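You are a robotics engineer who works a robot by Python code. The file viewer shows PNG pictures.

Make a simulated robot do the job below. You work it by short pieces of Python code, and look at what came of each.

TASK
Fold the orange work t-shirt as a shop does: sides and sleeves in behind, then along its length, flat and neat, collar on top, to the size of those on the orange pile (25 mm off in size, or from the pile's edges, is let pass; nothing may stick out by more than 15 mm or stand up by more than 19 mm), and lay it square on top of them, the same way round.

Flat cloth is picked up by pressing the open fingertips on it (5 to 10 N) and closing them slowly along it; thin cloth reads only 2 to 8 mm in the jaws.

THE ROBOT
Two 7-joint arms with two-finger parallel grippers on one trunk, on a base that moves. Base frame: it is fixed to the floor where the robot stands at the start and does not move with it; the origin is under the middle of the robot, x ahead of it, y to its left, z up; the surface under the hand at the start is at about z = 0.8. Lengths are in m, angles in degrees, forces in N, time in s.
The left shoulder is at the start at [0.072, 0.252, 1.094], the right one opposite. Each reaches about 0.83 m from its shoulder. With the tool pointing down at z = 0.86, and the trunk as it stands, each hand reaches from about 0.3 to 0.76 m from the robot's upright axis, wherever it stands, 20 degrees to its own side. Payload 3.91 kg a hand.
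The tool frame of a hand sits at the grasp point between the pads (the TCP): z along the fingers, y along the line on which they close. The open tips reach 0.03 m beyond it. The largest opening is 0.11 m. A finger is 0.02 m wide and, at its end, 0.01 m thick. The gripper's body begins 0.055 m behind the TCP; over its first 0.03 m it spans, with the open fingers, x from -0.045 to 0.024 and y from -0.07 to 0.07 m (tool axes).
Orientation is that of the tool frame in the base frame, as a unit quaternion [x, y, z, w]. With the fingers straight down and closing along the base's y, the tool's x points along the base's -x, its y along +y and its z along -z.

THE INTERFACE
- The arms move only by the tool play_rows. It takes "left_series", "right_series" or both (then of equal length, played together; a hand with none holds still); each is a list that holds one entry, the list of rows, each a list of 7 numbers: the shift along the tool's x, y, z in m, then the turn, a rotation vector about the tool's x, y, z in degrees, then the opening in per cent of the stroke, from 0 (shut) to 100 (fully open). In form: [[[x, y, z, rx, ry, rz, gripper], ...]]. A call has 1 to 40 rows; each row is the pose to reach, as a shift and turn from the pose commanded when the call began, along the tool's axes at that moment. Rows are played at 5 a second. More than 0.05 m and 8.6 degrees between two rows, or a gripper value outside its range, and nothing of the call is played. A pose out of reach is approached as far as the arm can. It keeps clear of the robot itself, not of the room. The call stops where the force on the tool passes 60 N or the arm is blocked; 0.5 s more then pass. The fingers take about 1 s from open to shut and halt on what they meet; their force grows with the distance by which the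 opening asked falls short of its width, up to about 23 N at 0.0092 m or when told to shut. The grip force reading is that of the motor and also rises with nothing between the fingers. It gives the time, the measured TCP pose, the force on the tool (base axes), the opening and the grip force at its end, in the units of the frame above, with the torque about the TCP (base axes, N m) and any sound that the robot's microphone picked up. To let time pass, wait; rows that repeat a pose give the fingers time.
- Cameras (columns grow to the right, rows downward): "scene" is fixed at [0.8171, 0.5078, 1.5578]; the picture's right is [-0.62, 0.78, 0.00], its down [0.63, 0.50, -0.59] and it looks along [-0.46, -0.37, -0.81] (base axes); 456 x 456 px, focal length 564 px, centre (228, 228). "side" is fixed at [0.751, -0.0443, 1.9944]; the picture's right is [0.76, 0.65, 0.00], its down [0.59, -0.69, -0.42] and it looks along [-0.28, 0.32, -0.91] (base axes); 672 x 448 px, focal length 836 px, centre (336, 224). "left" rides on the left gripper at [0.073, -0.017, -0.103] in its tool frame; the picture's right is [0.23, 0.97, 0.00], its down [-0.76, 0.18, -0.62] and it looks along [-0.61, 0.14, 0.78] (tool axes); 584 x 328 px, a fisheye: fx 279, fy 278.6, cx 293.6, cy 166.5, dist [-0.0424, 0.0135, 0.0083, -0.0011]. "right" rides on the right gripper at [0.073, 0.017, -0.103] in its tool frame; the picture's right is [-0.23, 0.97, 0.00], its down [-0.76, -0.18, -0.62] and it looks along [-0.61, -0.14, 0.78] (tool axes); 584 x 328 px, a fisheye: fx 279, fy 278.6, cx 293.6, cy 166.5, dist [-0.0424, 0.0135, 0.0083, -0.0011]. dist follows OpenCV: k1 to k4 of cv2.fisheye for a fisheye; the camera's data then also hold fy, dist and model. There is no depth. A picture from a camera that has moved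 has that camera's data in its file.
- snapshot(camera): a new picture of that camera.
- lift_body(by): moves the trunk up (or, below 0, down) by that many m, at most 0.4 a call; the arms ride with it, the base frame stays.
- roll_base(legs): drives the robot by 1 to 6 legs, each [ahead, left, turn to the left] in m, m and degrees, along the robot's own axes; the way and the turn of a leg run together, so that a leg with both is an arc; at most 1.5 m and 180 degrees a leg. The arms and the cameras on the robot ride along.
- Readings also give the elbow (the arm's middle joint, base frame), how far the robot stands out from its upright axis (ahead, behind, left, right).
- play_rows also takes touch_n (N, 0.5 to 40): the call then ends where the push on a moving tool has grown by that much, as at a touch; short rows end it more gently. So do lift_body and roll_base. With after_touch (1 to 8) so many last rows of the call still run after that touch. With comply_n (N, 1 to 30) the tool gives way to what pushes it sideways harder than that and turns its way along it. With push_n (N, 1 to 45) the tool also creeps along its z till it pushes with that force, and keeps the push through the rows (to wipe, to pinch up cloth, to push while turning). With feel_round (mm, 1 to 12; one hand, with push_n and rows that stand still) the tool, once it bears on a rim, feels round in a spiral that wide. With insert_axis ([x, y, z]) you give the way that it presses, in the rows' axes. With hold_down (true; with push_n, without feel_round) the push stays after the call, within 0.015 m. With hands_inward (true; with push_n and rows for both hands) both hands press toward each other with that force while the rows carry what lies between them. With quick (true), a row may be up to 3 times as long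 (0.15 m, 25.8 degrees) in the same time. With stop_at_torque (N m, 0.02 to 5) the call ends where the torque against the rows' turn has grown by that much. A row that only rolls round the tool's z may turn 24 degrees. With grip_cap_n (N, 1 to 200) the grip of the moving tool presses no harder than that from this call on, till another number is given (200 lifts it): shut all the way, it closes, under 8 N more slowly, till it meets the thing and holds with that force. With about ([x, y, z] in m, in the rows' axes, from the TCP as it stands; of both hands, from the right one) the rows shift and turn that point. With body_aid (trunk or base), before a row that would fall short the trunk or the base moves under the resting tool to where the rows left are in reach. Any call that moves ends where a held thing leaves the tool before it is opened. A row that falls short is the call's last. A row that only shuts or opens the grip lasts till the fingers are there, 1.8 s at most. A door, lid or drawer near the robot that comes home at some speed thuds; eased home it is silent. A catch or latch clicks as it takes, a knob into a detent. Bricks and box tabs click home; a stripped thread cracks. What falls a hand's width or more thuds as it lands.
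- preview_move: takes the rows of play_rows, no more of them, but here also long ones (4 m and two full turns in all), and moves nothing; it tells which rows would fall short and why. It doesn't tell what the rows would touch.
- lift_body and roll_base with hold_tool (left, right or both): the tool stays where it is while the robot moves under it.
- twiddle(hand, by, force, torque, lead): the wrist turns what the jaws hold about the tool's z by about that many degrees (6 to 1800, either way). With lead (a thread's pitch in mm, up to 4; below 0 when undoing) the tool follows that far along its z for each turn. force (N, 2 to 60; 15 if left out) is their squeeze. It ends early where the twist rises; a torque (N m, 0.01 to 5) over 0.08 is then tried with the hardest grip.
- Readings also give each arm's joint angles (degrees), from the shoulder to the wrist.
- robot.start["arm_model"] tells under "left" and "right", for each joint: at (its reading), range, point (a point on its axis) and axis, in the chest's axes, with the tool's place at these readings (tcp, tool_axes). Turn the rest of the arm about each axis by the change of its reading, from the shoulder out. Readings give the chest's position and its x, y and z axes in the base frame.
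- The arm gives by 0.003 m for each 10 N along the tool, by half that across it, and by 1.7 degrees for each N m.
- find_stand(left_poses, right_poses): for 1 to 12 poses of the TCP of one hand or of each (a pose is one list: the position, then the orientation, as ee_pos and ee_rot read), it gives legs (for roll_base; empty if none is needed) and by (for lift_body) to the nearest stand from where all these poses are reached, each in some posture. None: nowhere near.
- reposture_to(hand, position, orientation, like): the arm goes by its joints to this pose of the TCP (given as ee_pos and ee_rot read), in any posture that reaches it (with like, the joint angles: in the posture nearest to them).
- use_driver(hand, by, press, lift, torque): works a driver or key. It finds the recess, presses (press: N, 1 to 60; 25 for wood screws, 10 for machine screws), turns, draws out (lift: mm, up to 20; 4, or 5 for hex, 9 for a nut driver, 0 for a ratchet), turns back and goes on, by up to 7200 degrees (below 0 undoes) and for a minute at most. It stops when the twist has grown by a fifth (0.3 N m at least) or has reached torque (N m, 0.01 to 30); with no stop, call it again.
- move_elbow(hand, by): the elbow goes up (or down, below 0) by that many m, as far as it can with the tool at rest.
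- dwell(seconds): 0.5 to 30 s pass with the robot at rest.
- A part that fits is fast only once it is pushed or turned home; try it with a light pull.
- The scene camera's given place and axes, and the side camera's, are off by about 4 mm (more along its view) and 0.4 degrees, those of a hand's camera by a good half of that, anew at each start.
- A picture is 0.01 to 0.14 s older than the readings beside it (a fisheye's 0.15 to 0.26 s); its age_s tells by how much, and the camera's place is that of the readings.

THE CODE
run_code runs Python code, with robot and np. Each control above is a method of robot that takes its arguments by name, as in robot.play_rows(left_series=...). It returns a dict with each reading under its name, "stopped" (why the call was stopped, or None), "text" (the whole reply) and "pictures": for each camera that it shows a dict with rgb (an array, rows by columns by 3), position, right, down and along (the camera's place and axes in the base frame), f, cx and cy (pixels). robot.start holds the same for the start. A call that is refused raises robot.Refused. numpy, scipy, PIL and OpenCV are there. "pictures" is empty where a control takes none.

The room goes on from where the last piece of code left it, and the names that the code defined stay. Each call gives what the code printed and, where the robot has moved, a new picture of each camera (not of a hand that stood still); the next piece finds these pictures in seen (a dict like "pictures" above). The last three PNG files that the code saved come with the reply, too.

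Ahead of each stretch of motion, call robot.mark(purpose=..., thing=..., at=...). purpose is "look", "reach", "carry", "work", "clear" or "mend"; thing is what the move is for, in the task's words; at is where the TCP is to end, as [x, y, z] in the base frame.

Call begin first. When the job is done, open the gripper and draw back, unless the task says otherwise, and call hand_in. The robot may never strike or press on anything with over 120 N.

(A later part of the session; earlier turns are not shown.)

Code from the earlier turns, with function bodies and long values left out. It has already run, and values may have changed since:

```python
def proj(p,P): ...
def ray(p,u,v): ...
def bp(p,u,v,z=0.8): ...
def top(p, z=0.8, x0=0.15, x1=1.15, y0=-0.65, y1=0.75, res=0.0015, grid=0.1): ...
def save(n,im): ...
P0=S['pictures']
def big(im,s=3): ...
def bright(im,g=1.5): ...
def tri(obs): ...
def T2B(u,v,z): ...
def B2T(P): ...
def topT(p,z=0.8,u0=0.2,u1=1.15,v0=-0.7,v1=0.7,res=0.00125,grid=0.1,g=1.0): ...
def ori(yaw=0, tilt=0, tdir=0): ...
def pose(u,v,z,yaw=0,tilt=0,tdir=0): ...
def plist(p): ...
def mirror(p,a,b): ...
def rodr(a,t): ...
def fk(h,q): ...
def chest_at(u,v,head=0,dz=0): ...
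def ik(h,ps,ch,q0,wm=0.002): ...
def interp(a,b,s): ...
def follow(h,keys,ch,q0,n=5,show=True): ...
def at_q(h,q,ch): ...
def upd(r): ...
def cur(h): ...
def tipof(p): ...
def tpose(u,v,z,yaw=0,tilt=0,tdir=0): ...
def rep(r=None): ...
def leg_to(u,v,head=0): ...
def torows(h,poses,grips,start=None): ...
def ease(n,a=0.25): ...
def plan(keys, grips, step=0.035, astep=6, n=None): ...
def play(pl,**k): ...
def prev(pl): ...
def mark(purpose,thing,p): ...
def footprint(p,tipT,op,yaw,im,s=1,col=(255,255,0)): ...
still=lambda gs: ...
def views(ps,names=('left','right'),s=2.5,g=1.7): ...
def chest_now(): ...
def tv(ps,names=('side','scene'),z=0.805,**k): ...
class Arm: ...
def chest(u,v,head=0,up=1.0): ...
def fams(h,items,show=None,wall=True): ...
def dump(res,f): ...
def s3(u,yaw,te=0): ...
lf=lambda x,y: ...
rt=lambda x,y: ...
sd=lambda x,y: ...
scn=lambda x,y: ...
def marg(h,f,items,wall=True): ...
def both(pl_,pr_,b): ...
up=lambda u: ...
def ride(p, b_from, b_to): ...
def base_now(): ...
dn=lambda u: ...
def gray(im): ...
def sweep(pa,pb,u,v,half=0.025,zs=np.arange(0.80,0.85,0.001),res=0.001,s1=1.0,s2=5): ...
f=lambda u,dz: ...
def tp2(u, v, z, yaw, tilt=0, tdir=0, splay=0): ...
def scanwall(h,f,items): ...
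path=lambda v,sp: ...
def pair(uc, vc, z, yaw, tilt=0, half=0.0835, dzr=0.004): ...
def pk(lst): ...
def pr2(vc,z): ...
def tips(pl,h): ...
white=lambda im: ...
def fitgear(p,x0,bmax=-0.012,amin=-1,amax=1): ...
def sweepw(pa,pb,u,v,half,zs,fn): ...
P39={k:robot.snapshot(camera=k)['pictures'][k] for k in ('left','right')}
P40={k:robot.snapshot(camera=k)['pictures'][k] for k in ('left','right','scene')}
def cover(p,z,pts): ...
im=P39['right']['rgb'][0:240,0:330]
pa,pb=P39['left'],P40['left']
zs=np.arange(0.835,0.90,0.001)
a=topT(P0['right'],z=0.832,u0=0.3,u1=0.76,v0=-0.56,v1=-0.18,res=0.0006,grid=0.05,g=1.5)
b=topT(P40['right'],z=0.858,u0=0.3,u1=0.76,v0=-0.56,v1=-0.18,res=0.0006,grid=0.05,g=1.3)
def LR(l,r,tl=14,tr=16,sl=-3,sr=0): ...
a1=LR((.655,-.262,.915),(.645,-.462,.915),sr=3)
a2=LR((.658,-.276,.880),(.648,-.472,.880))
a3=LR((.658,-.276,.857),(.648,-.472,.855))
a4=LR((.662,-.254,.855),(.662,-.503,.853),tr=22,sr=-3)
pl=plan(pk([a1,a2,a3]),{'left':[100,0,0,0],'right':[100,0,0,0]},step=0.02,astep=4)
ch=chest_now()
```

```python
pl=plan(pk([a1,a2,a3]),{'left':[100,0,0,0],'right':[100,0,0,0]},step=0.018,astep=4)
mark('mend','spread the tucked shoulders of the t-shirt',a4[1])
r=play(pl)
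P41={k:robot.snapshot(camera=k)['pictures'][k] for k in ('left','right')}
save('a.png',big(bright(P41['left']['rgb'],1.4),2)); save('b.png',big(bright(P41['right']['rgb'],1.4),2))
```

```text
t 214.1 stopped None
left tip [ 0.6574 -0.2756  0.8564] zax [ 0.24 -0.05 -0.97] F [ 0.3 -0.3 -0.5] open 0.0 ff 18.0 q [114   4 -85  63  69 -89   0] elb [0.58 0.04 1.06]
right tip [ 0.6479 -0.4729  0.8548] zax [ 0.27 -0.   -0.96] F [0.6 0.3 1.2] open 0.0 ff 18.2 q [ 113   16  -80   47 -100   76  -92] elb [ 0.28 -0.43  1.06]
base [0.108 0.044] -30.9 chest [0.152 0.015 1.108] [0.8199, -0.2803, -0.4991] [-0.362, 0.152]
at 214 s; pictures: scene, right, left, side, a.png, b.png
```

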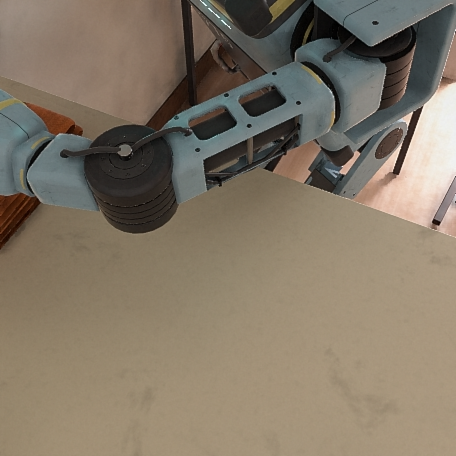

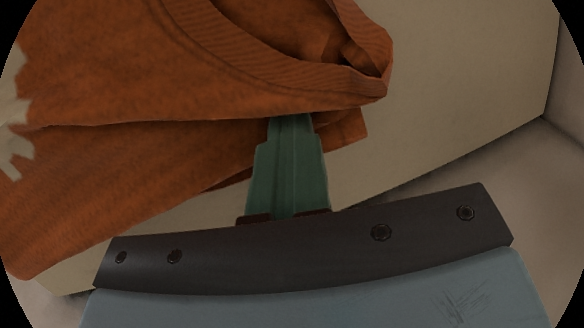

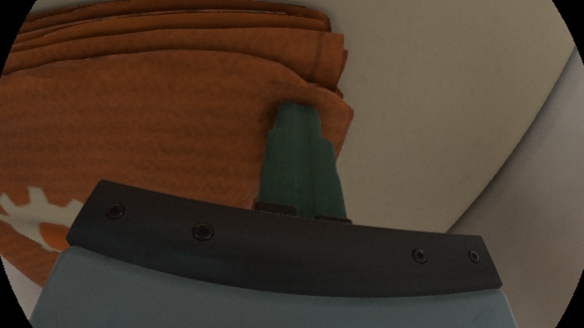

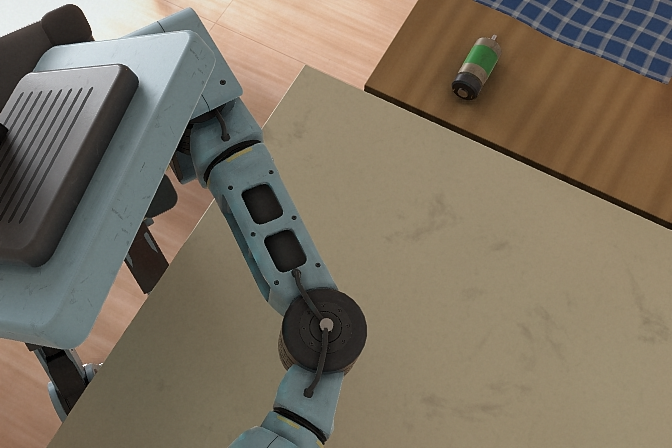

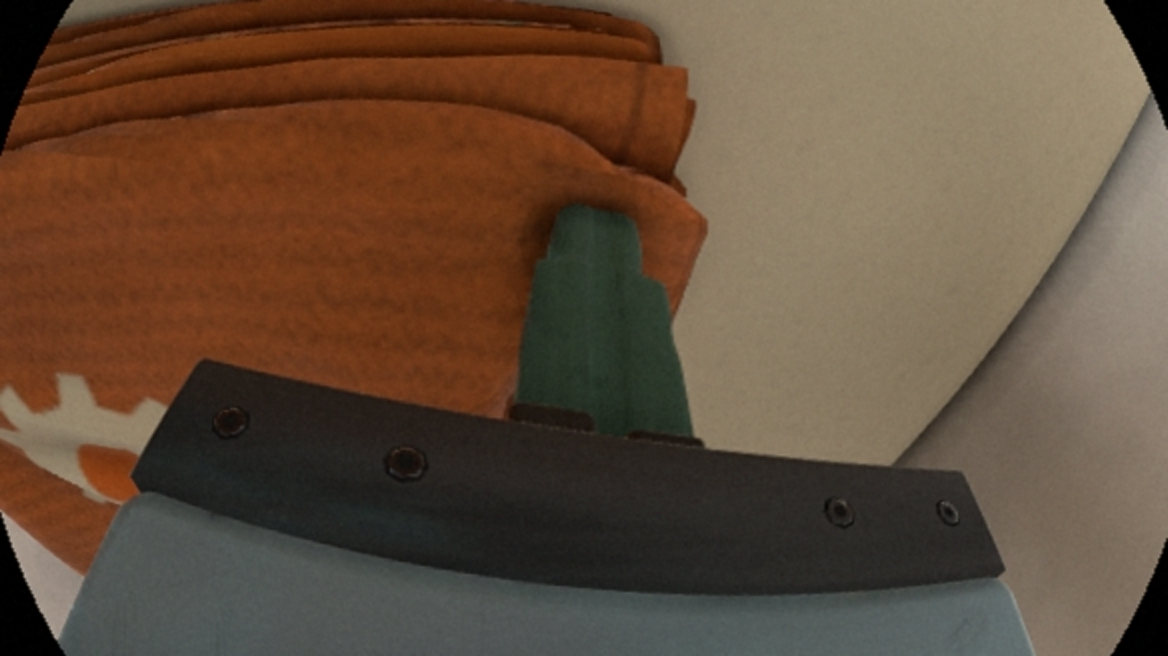

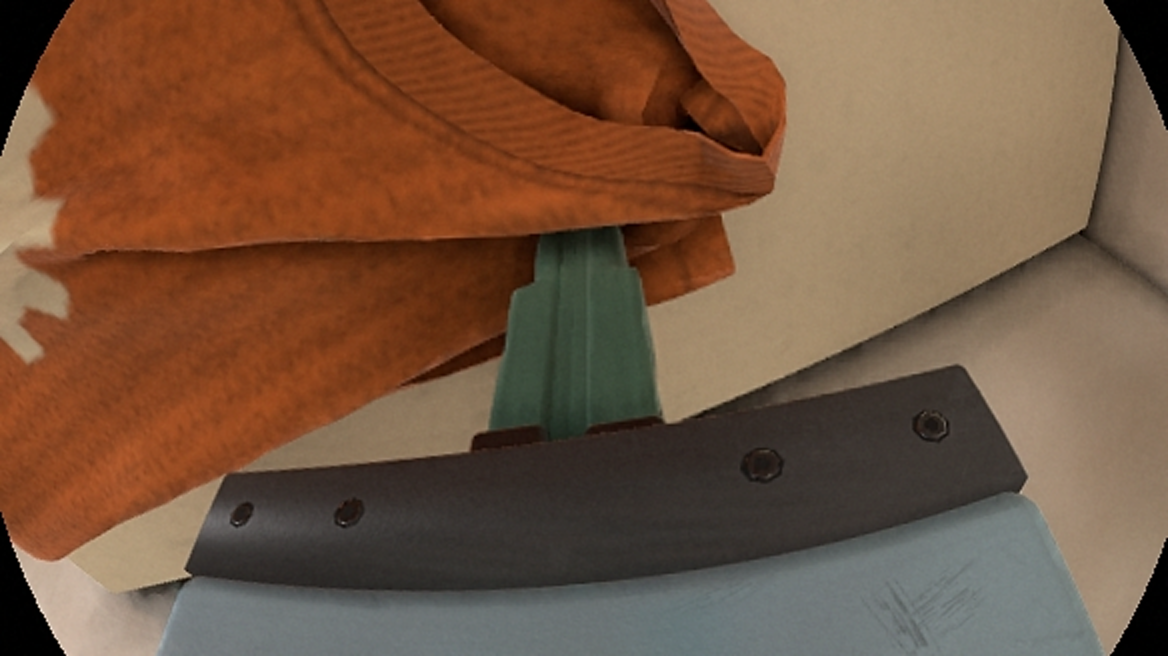

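```python
b1=LR((.658,-.274,.852),(.649,-.475,.853))
b2=LR((.660,-.260,.850),(.655,-.490,.852),tr=18,sr=-1)
pl=plan(pk([b1,b2]),{'left':0,'right':0},step=0.004,astep=2)
r=play(pl)
P42={k:robot.snapshot(camera=k)['pictures'][k] for k in ('left','right')}
save('a.png',big(bright(P42['left']['rgb'],1.4),2)); save('b.png',big(bright(P42['right']['rgb'],1.4),2))
```

```text
t 216.2 stopped None
left tip [ 0.6594 -0.2603  0.8506] zax [ 0.24 -0.06 -0.97] F [-0.1 -1.5  0.7] open 0.0 ff 18.3 q [113   7 -85  68  68 -89   1] elb [0.59 0.06 1.06]
right tip [ 0.6549 -0.4888  0.8526] zax [ 0.31 -0.01 -0.95] F [-0.6  1.8  2.5] open 0.0 ff 18.5 q [ 113   16  -79   42 -100   73  -95] elb [ 0.28 -0.43  1.06]
base [0.108 0.044] -30.9 chest [0.151 0.015 1.108] [0.82, -0.2804, -0.4989] [-0.362, 0.152]
at 216 s; pictures: scene, right, left, side, a.png, b.png
```

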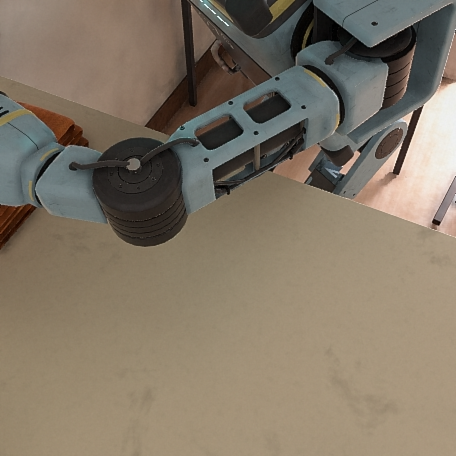

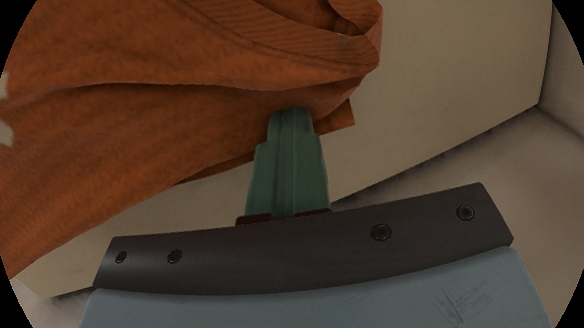

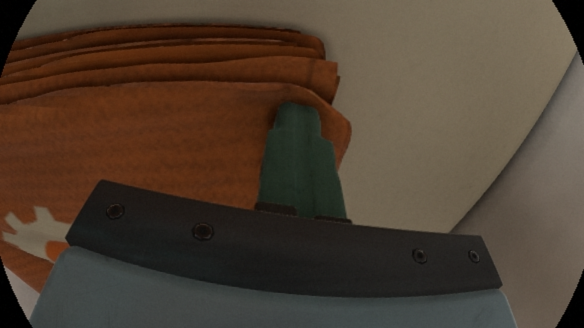

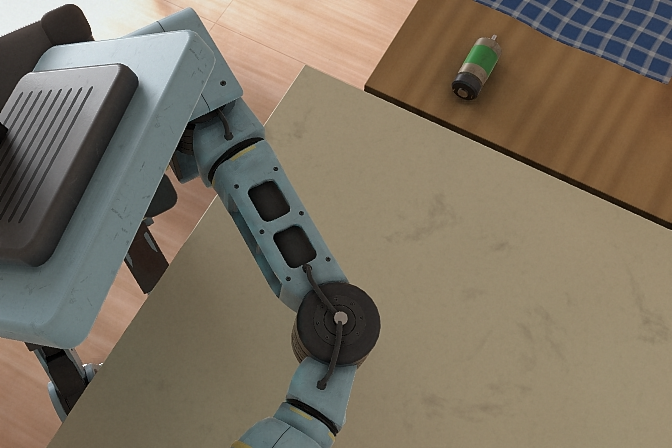

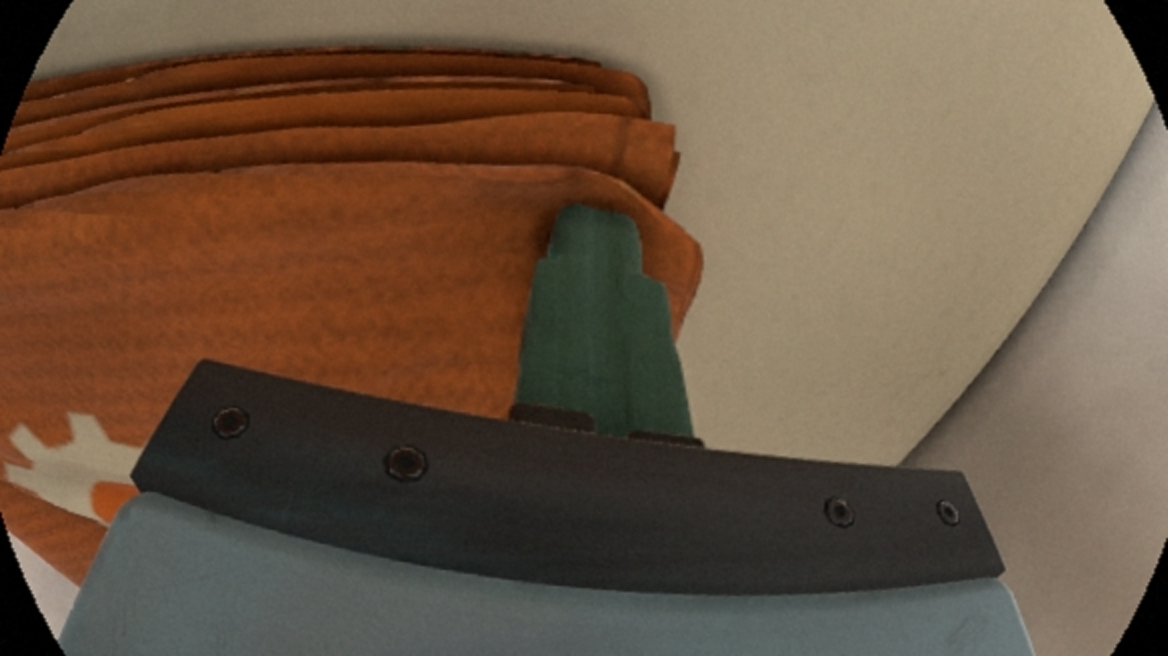

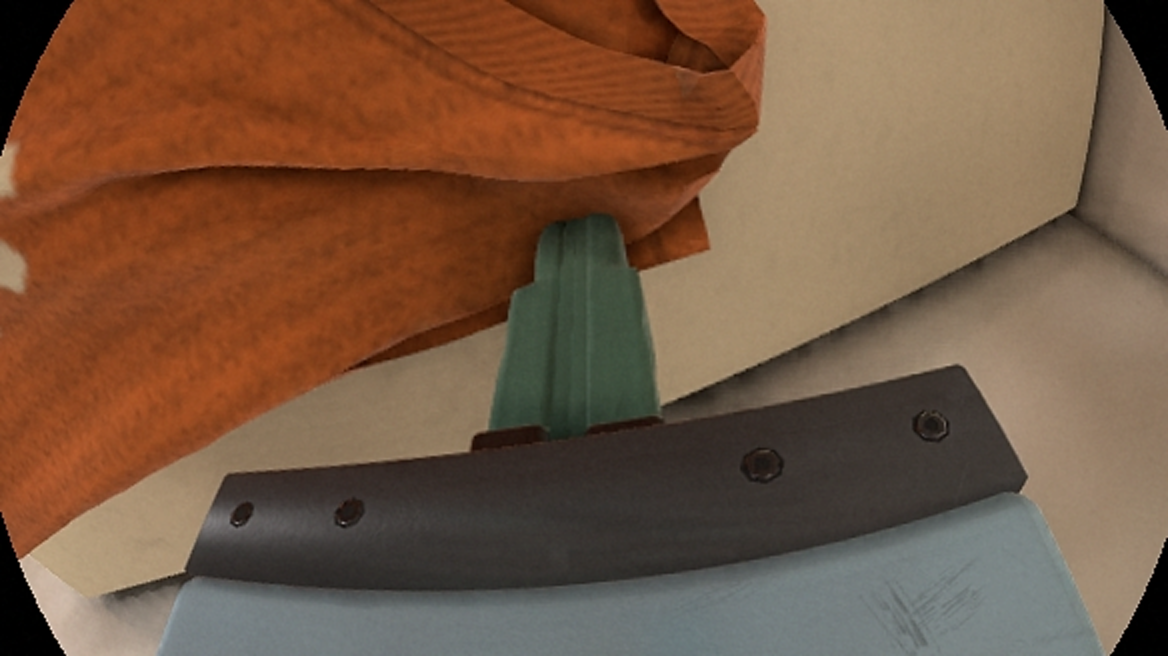

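```python
row=[]
for P in (P41,P42):
    row.append(np.vstack([topT(P['right'],z=0.847,u0=0.5,u1=0.72,v0=-0.56,v1=-0.38,res=0.0005,grid=0.025,g=1.5),topT(P['left'],z=0.838,u0=0.5,u1=0.72,v0=-0.37,v1=-0.19,res=0.0005,grid=0.025,g=1.7)]))
save('a.png',np.hstack(row))
```

```text
Traceback (most recent call last):
  File "code110", line 3, in <module>
    row.append(np.vstack([topT(P['right'],z=0.847,u0=0.5,u1=0.72,v0=-0.56,v1=-0.38,res=0.0005,grid=0.025,g=1.5),topT(P['left'],z=0.838,u0=0.5,u1=0.72,v0=-0.37,v1=-0.19,res=0.0005,grid=0.025,g=1.7)]))
               ~~~~~~~~~^^^^^^^^^^^^^^^^^^^^^^^^^^^^^^^^^^^^^^^^^^^^^^^^^^^^^^^^^^^^^^^^^^^^^^^^^^^^^^^^^^^^^^^^^^^^^^^^^^^^^^^^^^^^^^^^^^^^^^^^^^^^^^^^^^^^^^^^^^^^^^^^^^^^^^^^^^^^^^^^^^^^^^^^^^^^^^
ValueError: all the input array dimensions except for the concatenation axis must match exactly, but along dimension 1, the array at index 0 has size 361 and the array at index 1 has size 360
at 216 s; pictures: none, as the robot has not moved
```

```python
row=[]
for P in (P41,P42):
    row.append(np.vstack([topT(P['right'],z=0.847,u0=0.5,u1=0.72,v0=-0.56,v1=-0.38,res=0.0005,grid=0.025,g=1.5)[:,:360],topT(P['left'],z=0.838,u0=0.5,u1=0.72,v0=-0.37,v1=-0.19,res=0.0005,grid=0.025,g=1.7)[:,:360]]))
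save('a.png',np.hstack(row))
```

```text
at 216 s; pictures: a.png
```

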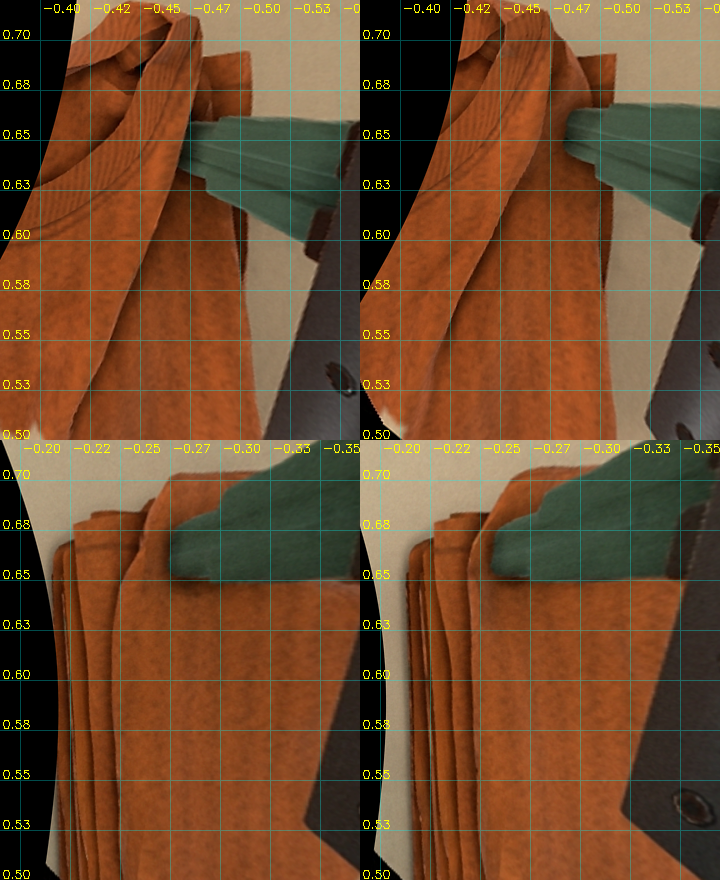

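```python
b3=LR((.660,-.248,.849),(.661,-.505,.851),tr=21,sr=-2)
pl=plan(pk([b3]),{'left':0,'right':0},step=0.004,astep=2)
r=play(pl)
P43={k:robot.snapshot(camera=k)['pictures'][k] for k in ('left','right')}
save('a.png',big(bright(P43['left']['rgb'],1.4),2)); save('b.png',big(bright(P43['right']['rgb'],1.4),2))
row=[]
for P in (P42,P43):
    row.append(np.vstack([topT(P['right'],z=0.847,u0=0.5,u1=0.72,v0=-0.56,v1=-0.38,res=0.0005,grid=0.025,g=1.5)[:,:360],topT(P['left'],z=0.838,u0=0.5,u1=0.72,v0=-0.37,v1=-0.19,res=0.0005,grid=0.025,g=1.7)[:,:360]]))
save('c.png',np.hstack(row))
```

```text
t 217.9 stopped None
left tip [ 0.6609 -0.2478  0.8495] zax [ 0.25 -0.05 -0.97] F [-0.4 -1.1  0.6] open 0.0 ff 17.2 q [113   9 -85  72  68 -89   2] elb [0.59 0.07 1.06]
right tip [ 0.6605 -0.5061  0.8505] zax [ 0.36 -0.04 -0.93] F [0.4 0.4 0.3] open 0.0 ff 18.2 q [ 112   17  -79   43 -101   69  -95] elb [ 0.28 -0.44  1.06]
base [0.108 0.044] -30.9 chest [0.152 0.015 1.108] [0.82, -0.2803, -0.4991] [-0.362, 0.152]
at 218 s; pictures: scene, right, left, side, a.png, b.png, c.png
```

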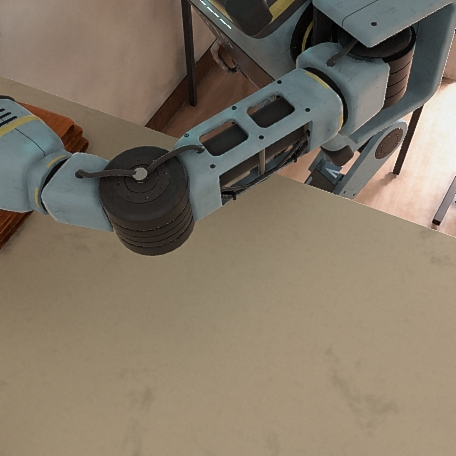

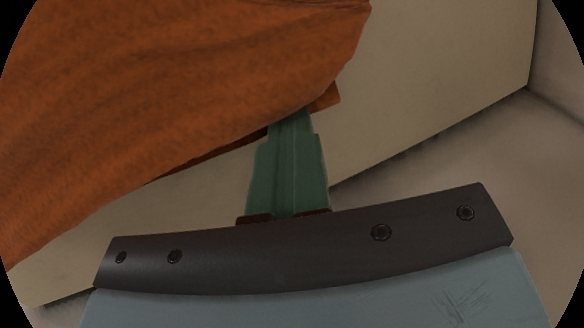

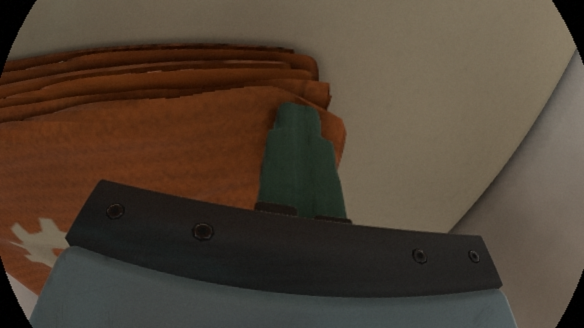

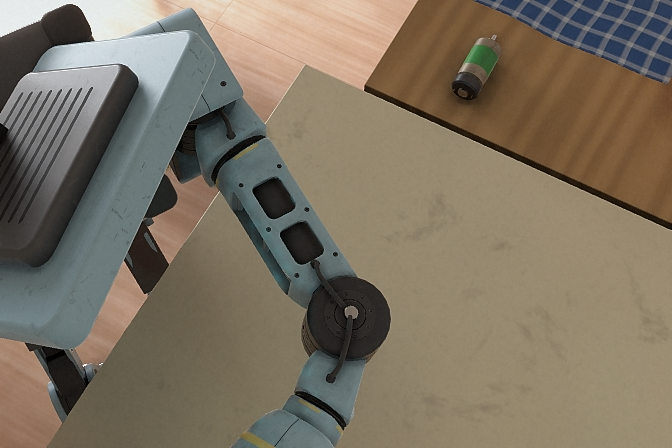

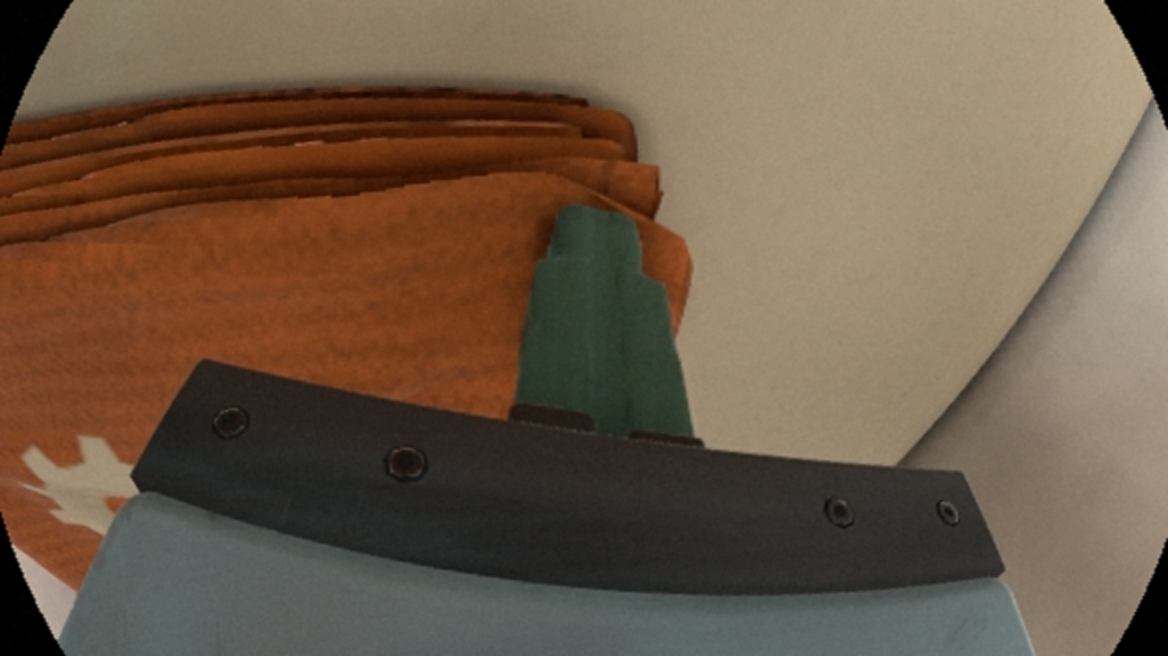

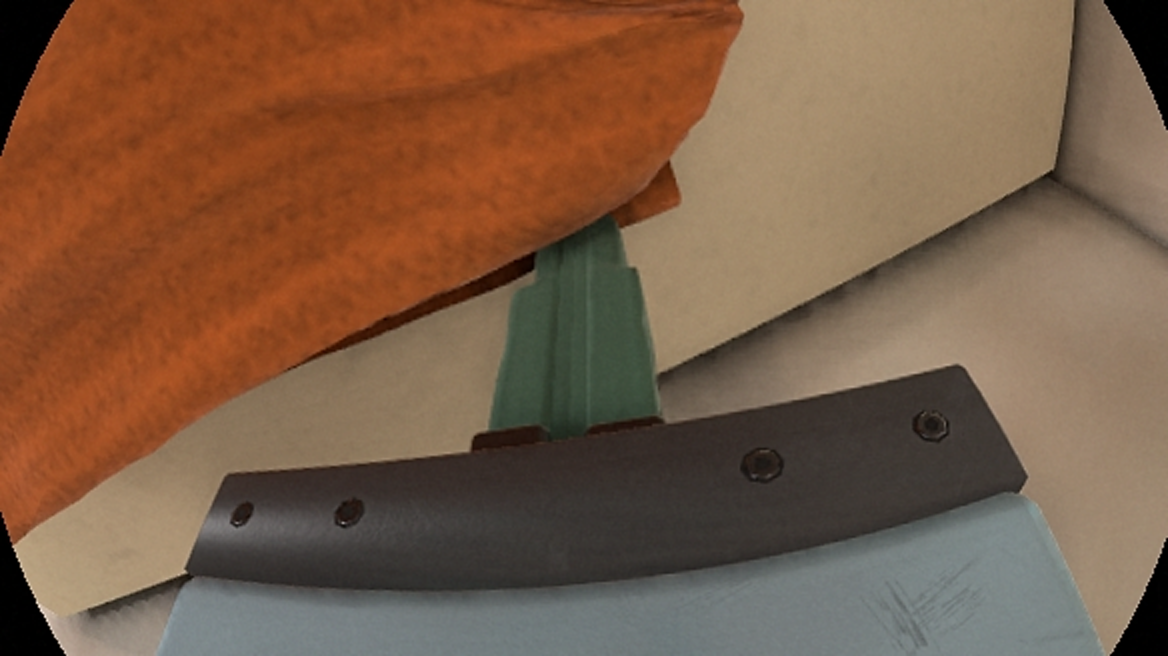

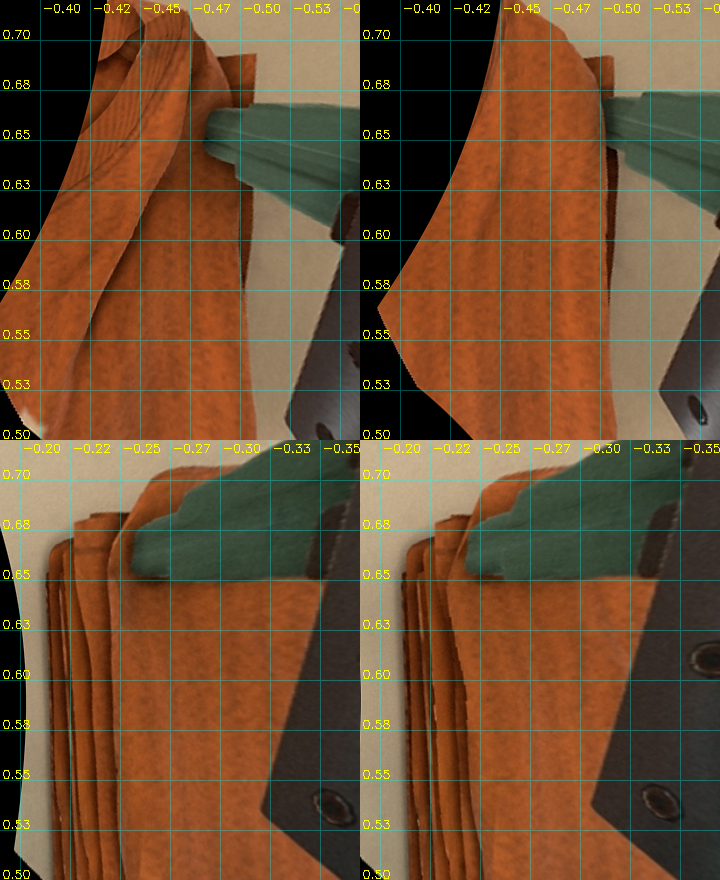

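```python
c1=LR((.661,-.248,.875),(.662,-.512,.872),tr=21,sr=-2)
c2=LR((.655,-.225,.925),(.655,-.485,.925),tr=18,sr=2)
c3=(tp2(.635,-.185,.96,-90,10,0,3),tp2(.635,-.375,.955,-90,10,0,12))
pl=plan(pk([c1,c2,c3]),{'left':[0,0,30,100],'right':[0,0,30,100]},step=0.022,astep=4)
prev(pl)
mark('clear','hands off the folded t-shirt',c3[1])
r=play(pl)
P44={k:robot.snapshot(camera=k)['pictures'][k] for k in ('left','right','scene')}
save('a.png',big(bright(P44['left']['rgb'],1.4),2)); save('b.png',big(bright(P44['right']['rgb'],1.4),2))
a=topT(P44['left'],z=0.857,u0=0.3,u1=0.76,v0=-0.56,v1=-0.18,res=0.0006,grid=0.05,g=1.3)
b=topT(P44['right'],z=0.862,u0=0.3,u1=0.76,v0=-0.56,v1=-0.18,res=0.0006,grid=0.05,g=1.3)
save('c.png',np.hstack([a,b]))
```

```text
11 rows: every row is in reach
t 220.9 stopped None
left tip [ 0.6341 -0.1859  0.9598] zax [ 0.18  0.06 -0.98] F [-0.1 -0.4 -1. ] open 0.1099 ff 0.0 q [ 124   16  -83   82   84 -103    7] elb [0.61 0.11 1.13]
right tip [ 0.6347 -0.3742  0.9544] zax [ 0.17  0.21 -0.96] F [0.6 0.3 0.2] open 0.1096 ff 0.2 q [120  13 -74  52 -89  91 -84] elb [ 0.29 -0.42  1.11]
base [0.108 0.044] -30.9 chest [0.151 0.015 1.108] [0.8204, -0.2804, -0.4983] [-0.362, 0.152]
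at 221 s; pictures: scene, right, left, side, a.png, b.png, c.png
```

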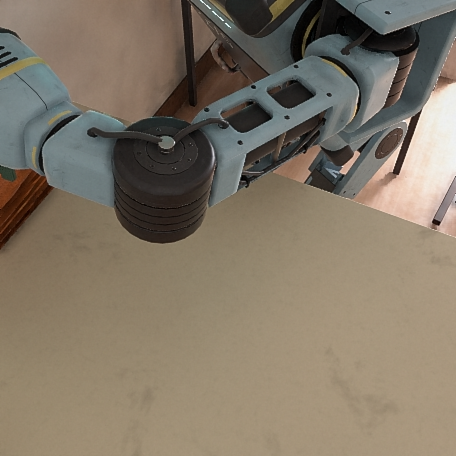

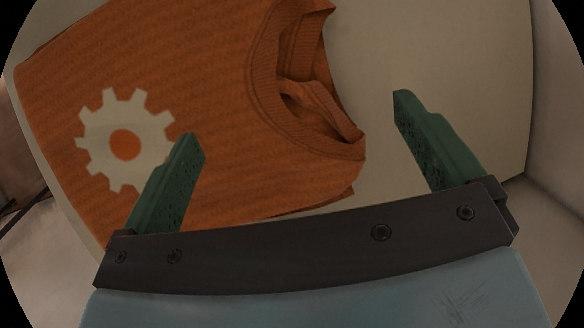

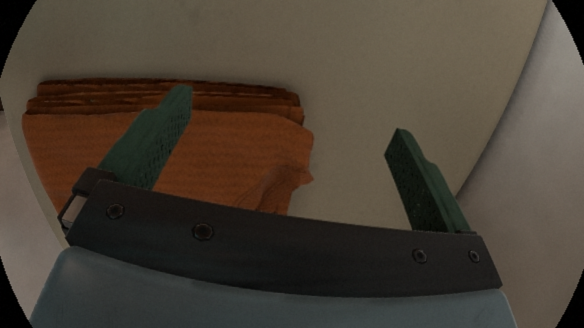

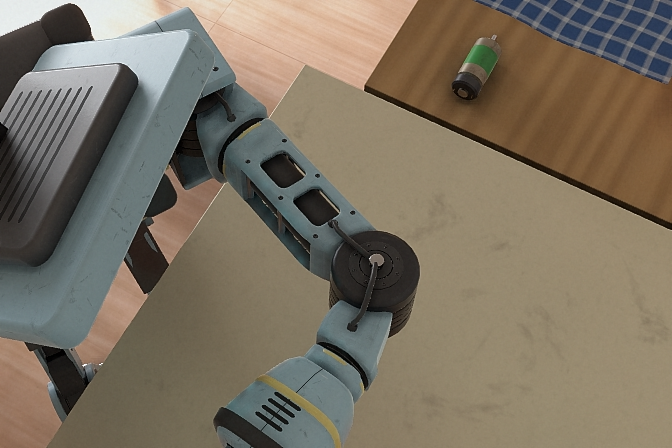

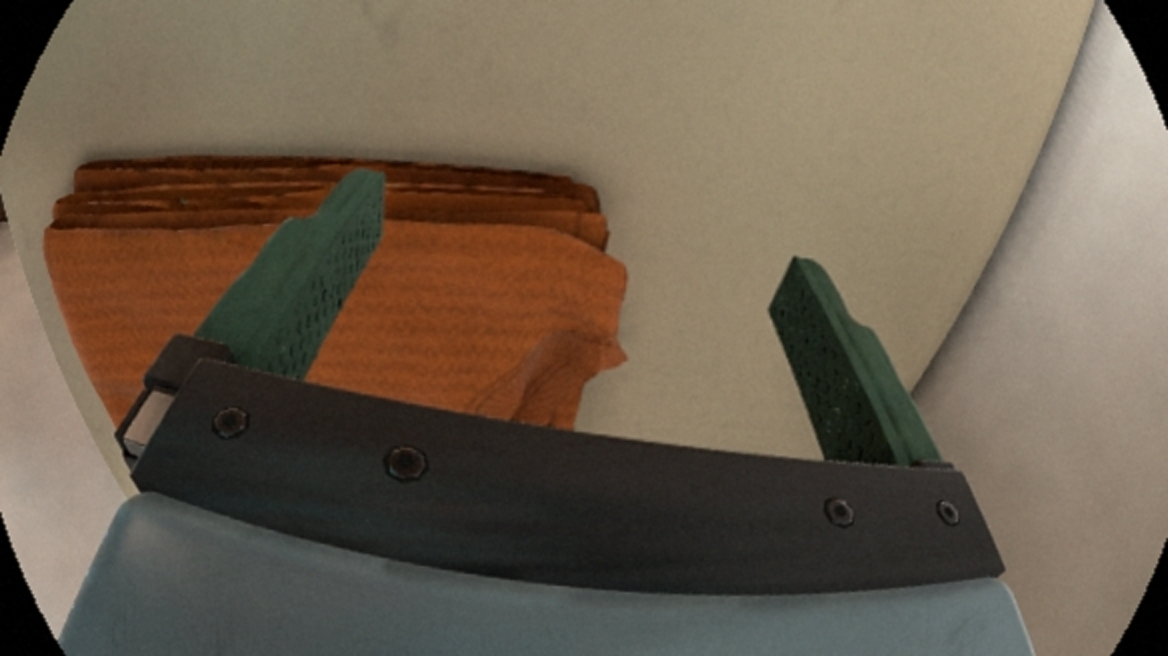

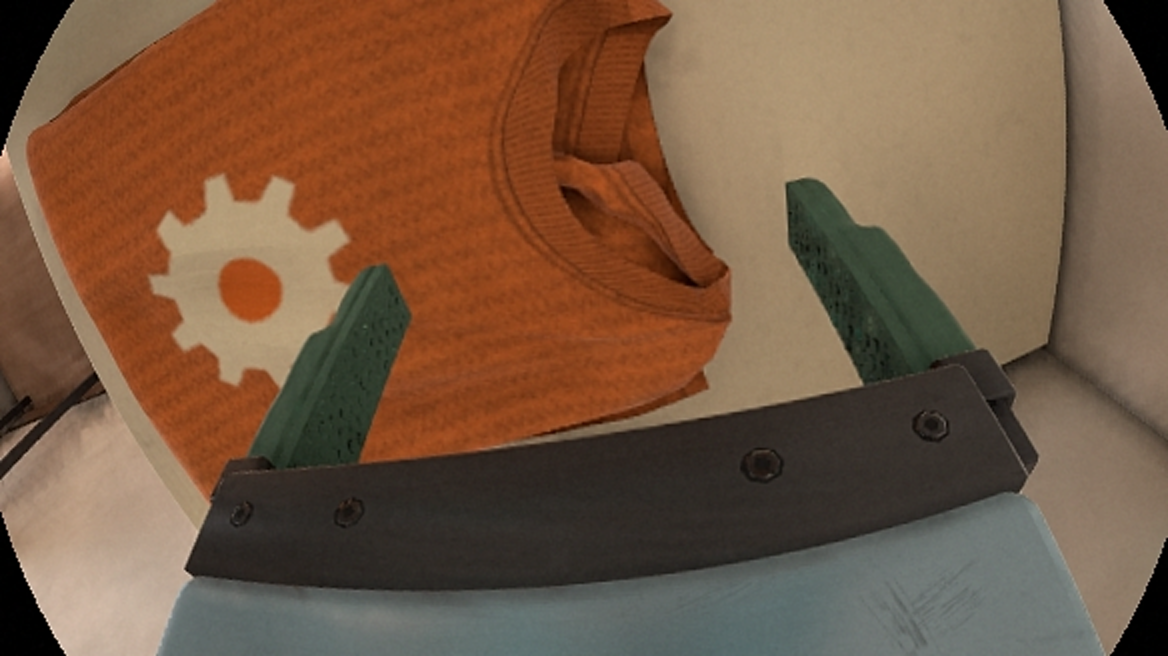

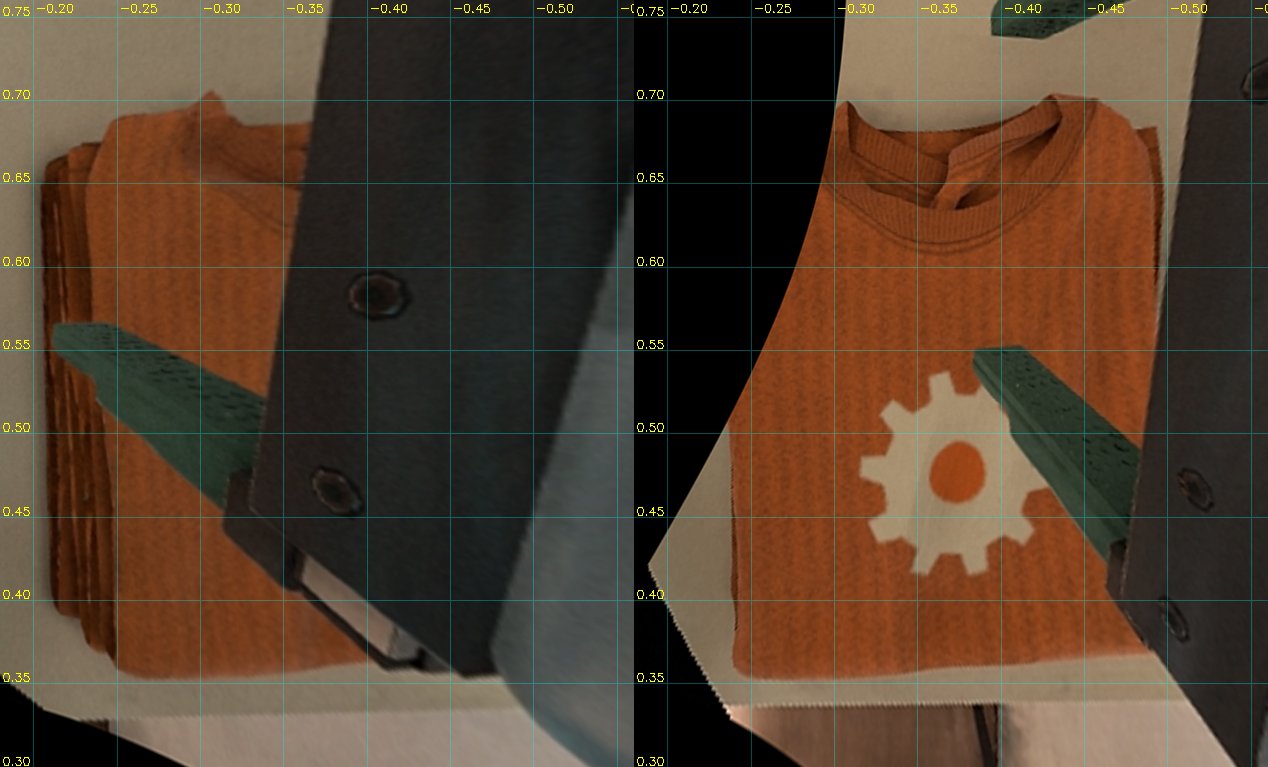

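```python
zs=np.arange(0.835,0.91,0.001)
pa,pb=P43['right'],P44['right']
for u in (0.69,0.675,0.66,0.64,0.62,0.60,0.58,0.55,0.52):
    print(u,[ (v,)+tuple(float(x) for x in sweep(pa,pb,u,v,0.012,zs,res=0.0006,s1=1.5,s2=7)) for v in (-0.42,-0.44,-0.455,-0.47,-0.485)])
pa,pb=P43['left'],P44['left']
for u in (0.68,0.65,0.63,0.60,0.57,0.53,0.5):
    print(u,[ (v,)+tuple(float(x) for x in sweep(pa,pb,u,v,0.014,zs,res=0.0006,s1=1.5,s2=7)) for v in (-0.25,-0.27,-0.29,-0.31)])
save('a.png',big(bright(P44['right']['rgb'][0:225,230:400],1.8),5))
ims=[]
for z in (0.86,0.872,0.884):
    ims.append(np.vstack([topT(p,z=z,u0=0.54,u1=0.72,v0=-0.53,v1=-0.34,res=0.00045,grid=0.05,g=1.5) for p in (P43['right'],P44['right'])]))
save('b.png',np.hstack(ims))
```

```text
0.69 [(-0.42, 0.835, 0.0), (-0.44, 0.837, 0.51), (-0.455, 0.902, 0.92), (-0.47, 0.891, 0.49), (-0.485, 0.879, 0.56)]
0.675 [(-0.42, 0.835, 0.0), (-0.44, 0.899, 0.41), (-0.455, 0.901, 0.43), (-0.47, 0.871, 0.39), (-0.485, 0.864, 0.55)]
0.66 [(-0.42, 0.835, 0.08), (-0.44, 0.878, 0.51), (-0.455, 0.871, 0.38), (-0.47, 0.865, 0.36), (-0.485, 0.858, 0.54)]
0.64 [(-0.42, 0.848, 0.39), (-0.44, 0.866, 0.52), (-0.455, 0.903, 0.57), (-0.47, 0.859, 0.5), (-0.485, 0.86, 0.61)]
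0.62 [(-0.42, 0.885, 0.25), (-0.44, 0.864, 0.4), (-0.455, 0.904, 0.51), (-0.47, 0.854, 0.54), (-0.485, 0.859, 0.6)]
0.6 [(-0.42, 0.835, 0.33), (-0.44, 0.887, 0.71), (-0.455, 0.854, 0.62), (-0.47, 0.85, 0.86), (-0.485, 0.849, 0.87)]
0.58 [(-0.42, 0.862, 0.8), (-0.44, 0.86, 0.79), (-0.455, 0.858, 0.6), (-0.47, 0.852, 0.88), (-0.485, 0.852, 0.81)]
0.55 [(-0.42, 0.879, 0.81), (-0.44, 0.862, 0.77), (-0.455, 0.858, 0.54), (-0.47, 0.856, 0.83), (-0.485, 0.854, 0.48)]
0.52 [(-0.42, 0.847, 0.17), (-0.44, 0.885, 0.75), (-0.455, 0.889, 0.55), (-0.47, 0.859, 0.41), (-0.485, 0.859, 0.59)]
0.68 [(-0.25, 0.908, 0.64), (-0.27, 0.857, 0.83), (-0.29, 0.884, 0.45), (-0.31, 0.897, 0.28)]
0.65 [(-0.25, 0.848, 0.22), (-0.27, 0.891, 0.2), (-0.29, 0.843, 0.07), (-0.31, 0.901, 0.17)]
0.63 [(-0.25, 0.879, 0.17), (-0.27, 0.893, 0.13), (-0.29, 0.845, 0.27), (-0.31, 0.865, 0.21)]
0.6 [(-0.25, 0.845, 0.6), (-0.27, 0.848, 0.51), (-0.29, 0.849, 0.54), (-0.31, 0.88, 0.39)]
0.57 [(-0.25, 0.848, 0.62), (-0.27, 0.856, 0.59), (-0.29, 0.849, 0.3), (-0.31, 0.883, 0.39)]
0.53 [(-0.25, 0.835, 0.2), (-0.27, 0.835, 0.13), (-0.29, 0.893, 0.1), (-0.31, 0.875, 0.14)]
0.5 [(-0.25, 0.848, 0.7), (-0.27, 0.896, 0.23), (-0.29, 0.853, 0.24), (-0.31, 0.869, 0.21)]
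at 221 s; pictures: a.png, b.png
```

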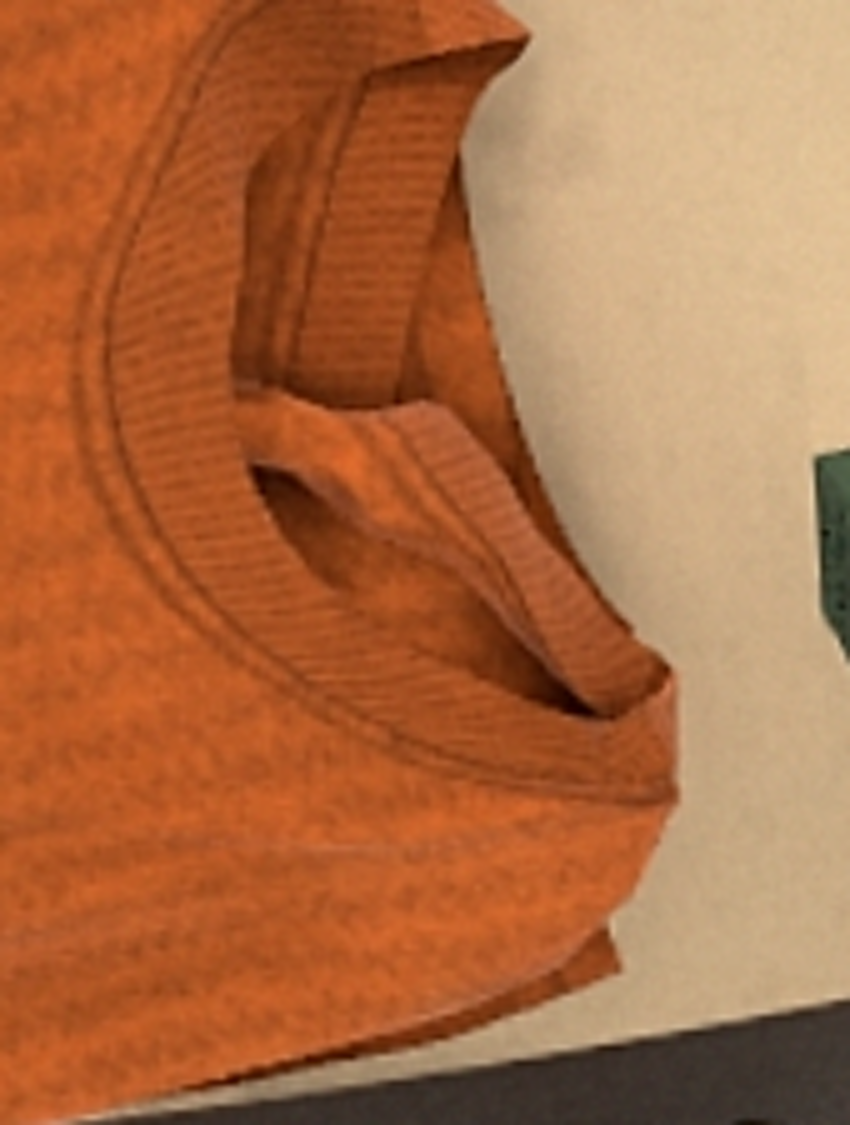

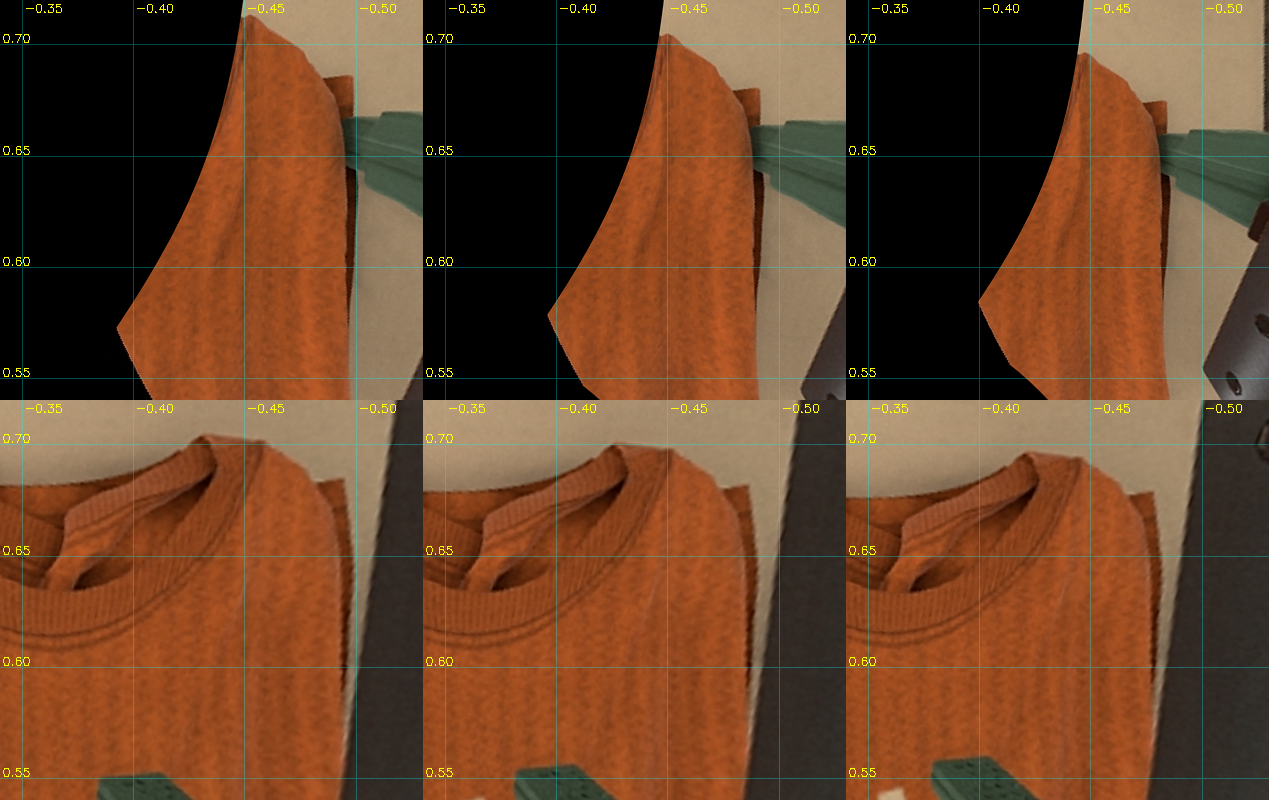

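```python
L,R=P44['left'],P44['right']
save('a.png',big(bright(L['rgb'][70:230,180:340],2.0),6))
X,e=tri([(L,313.3,178.5),(R,335.7,7.6)]); print('left tip',np.round(B2T(X),4),e)
X,e=tri([(L,23,115),(R,14,68)]); print('near left corner',np.round(B2T(X),4),e)
X,e=tri([(P43['right'],371,6),(R,365.5,159.5)]); print('right seam end',np.round(B2T(X),4),e)
X,e=tri([(P43['right'],340,101),(R,354.3,194)]); print('hem corner',np.round(B2T(X),4),e)
X,e=tri([(P42['right'],354.5,124.5),(R,354.3,194)]); print('hem corner',np.round(B2T(X),4),e)
X,e=tri([(P41['right'],367,136.5),(R,354.3,194)]); print('hem corner',np.round(B2T(X),4),e)
```

```text
left tip [ 0.7044 -0.3074  0.8543] [array([-2. , -0.2]), array([ 2.4, -0.9])]
near left corner [ 0.3726 -0.2434  0.8707] [array([-1. ,  0.5]), array([ 1. , -0.6])]
right seam end [ 0.6948 -0.4458  0.8852] [array([-2. , -1.3]), array([0.8, 0.7])]
hem corner [ 0.6863 -0.4979  0.8579] [array([-1.7, -2. ]), array([0.7, 1.1])]
hem corner [ 0.6837 -0.4923  0.8669] [array([-1.2, -3.2]), array([0.5, 1.7])]
hem corner [ 0.6819 -0.4852  0.8736] [array([0.1, 0.5]), array([ 0. , -0.3])]
at 221 s; pictures: a.png
```

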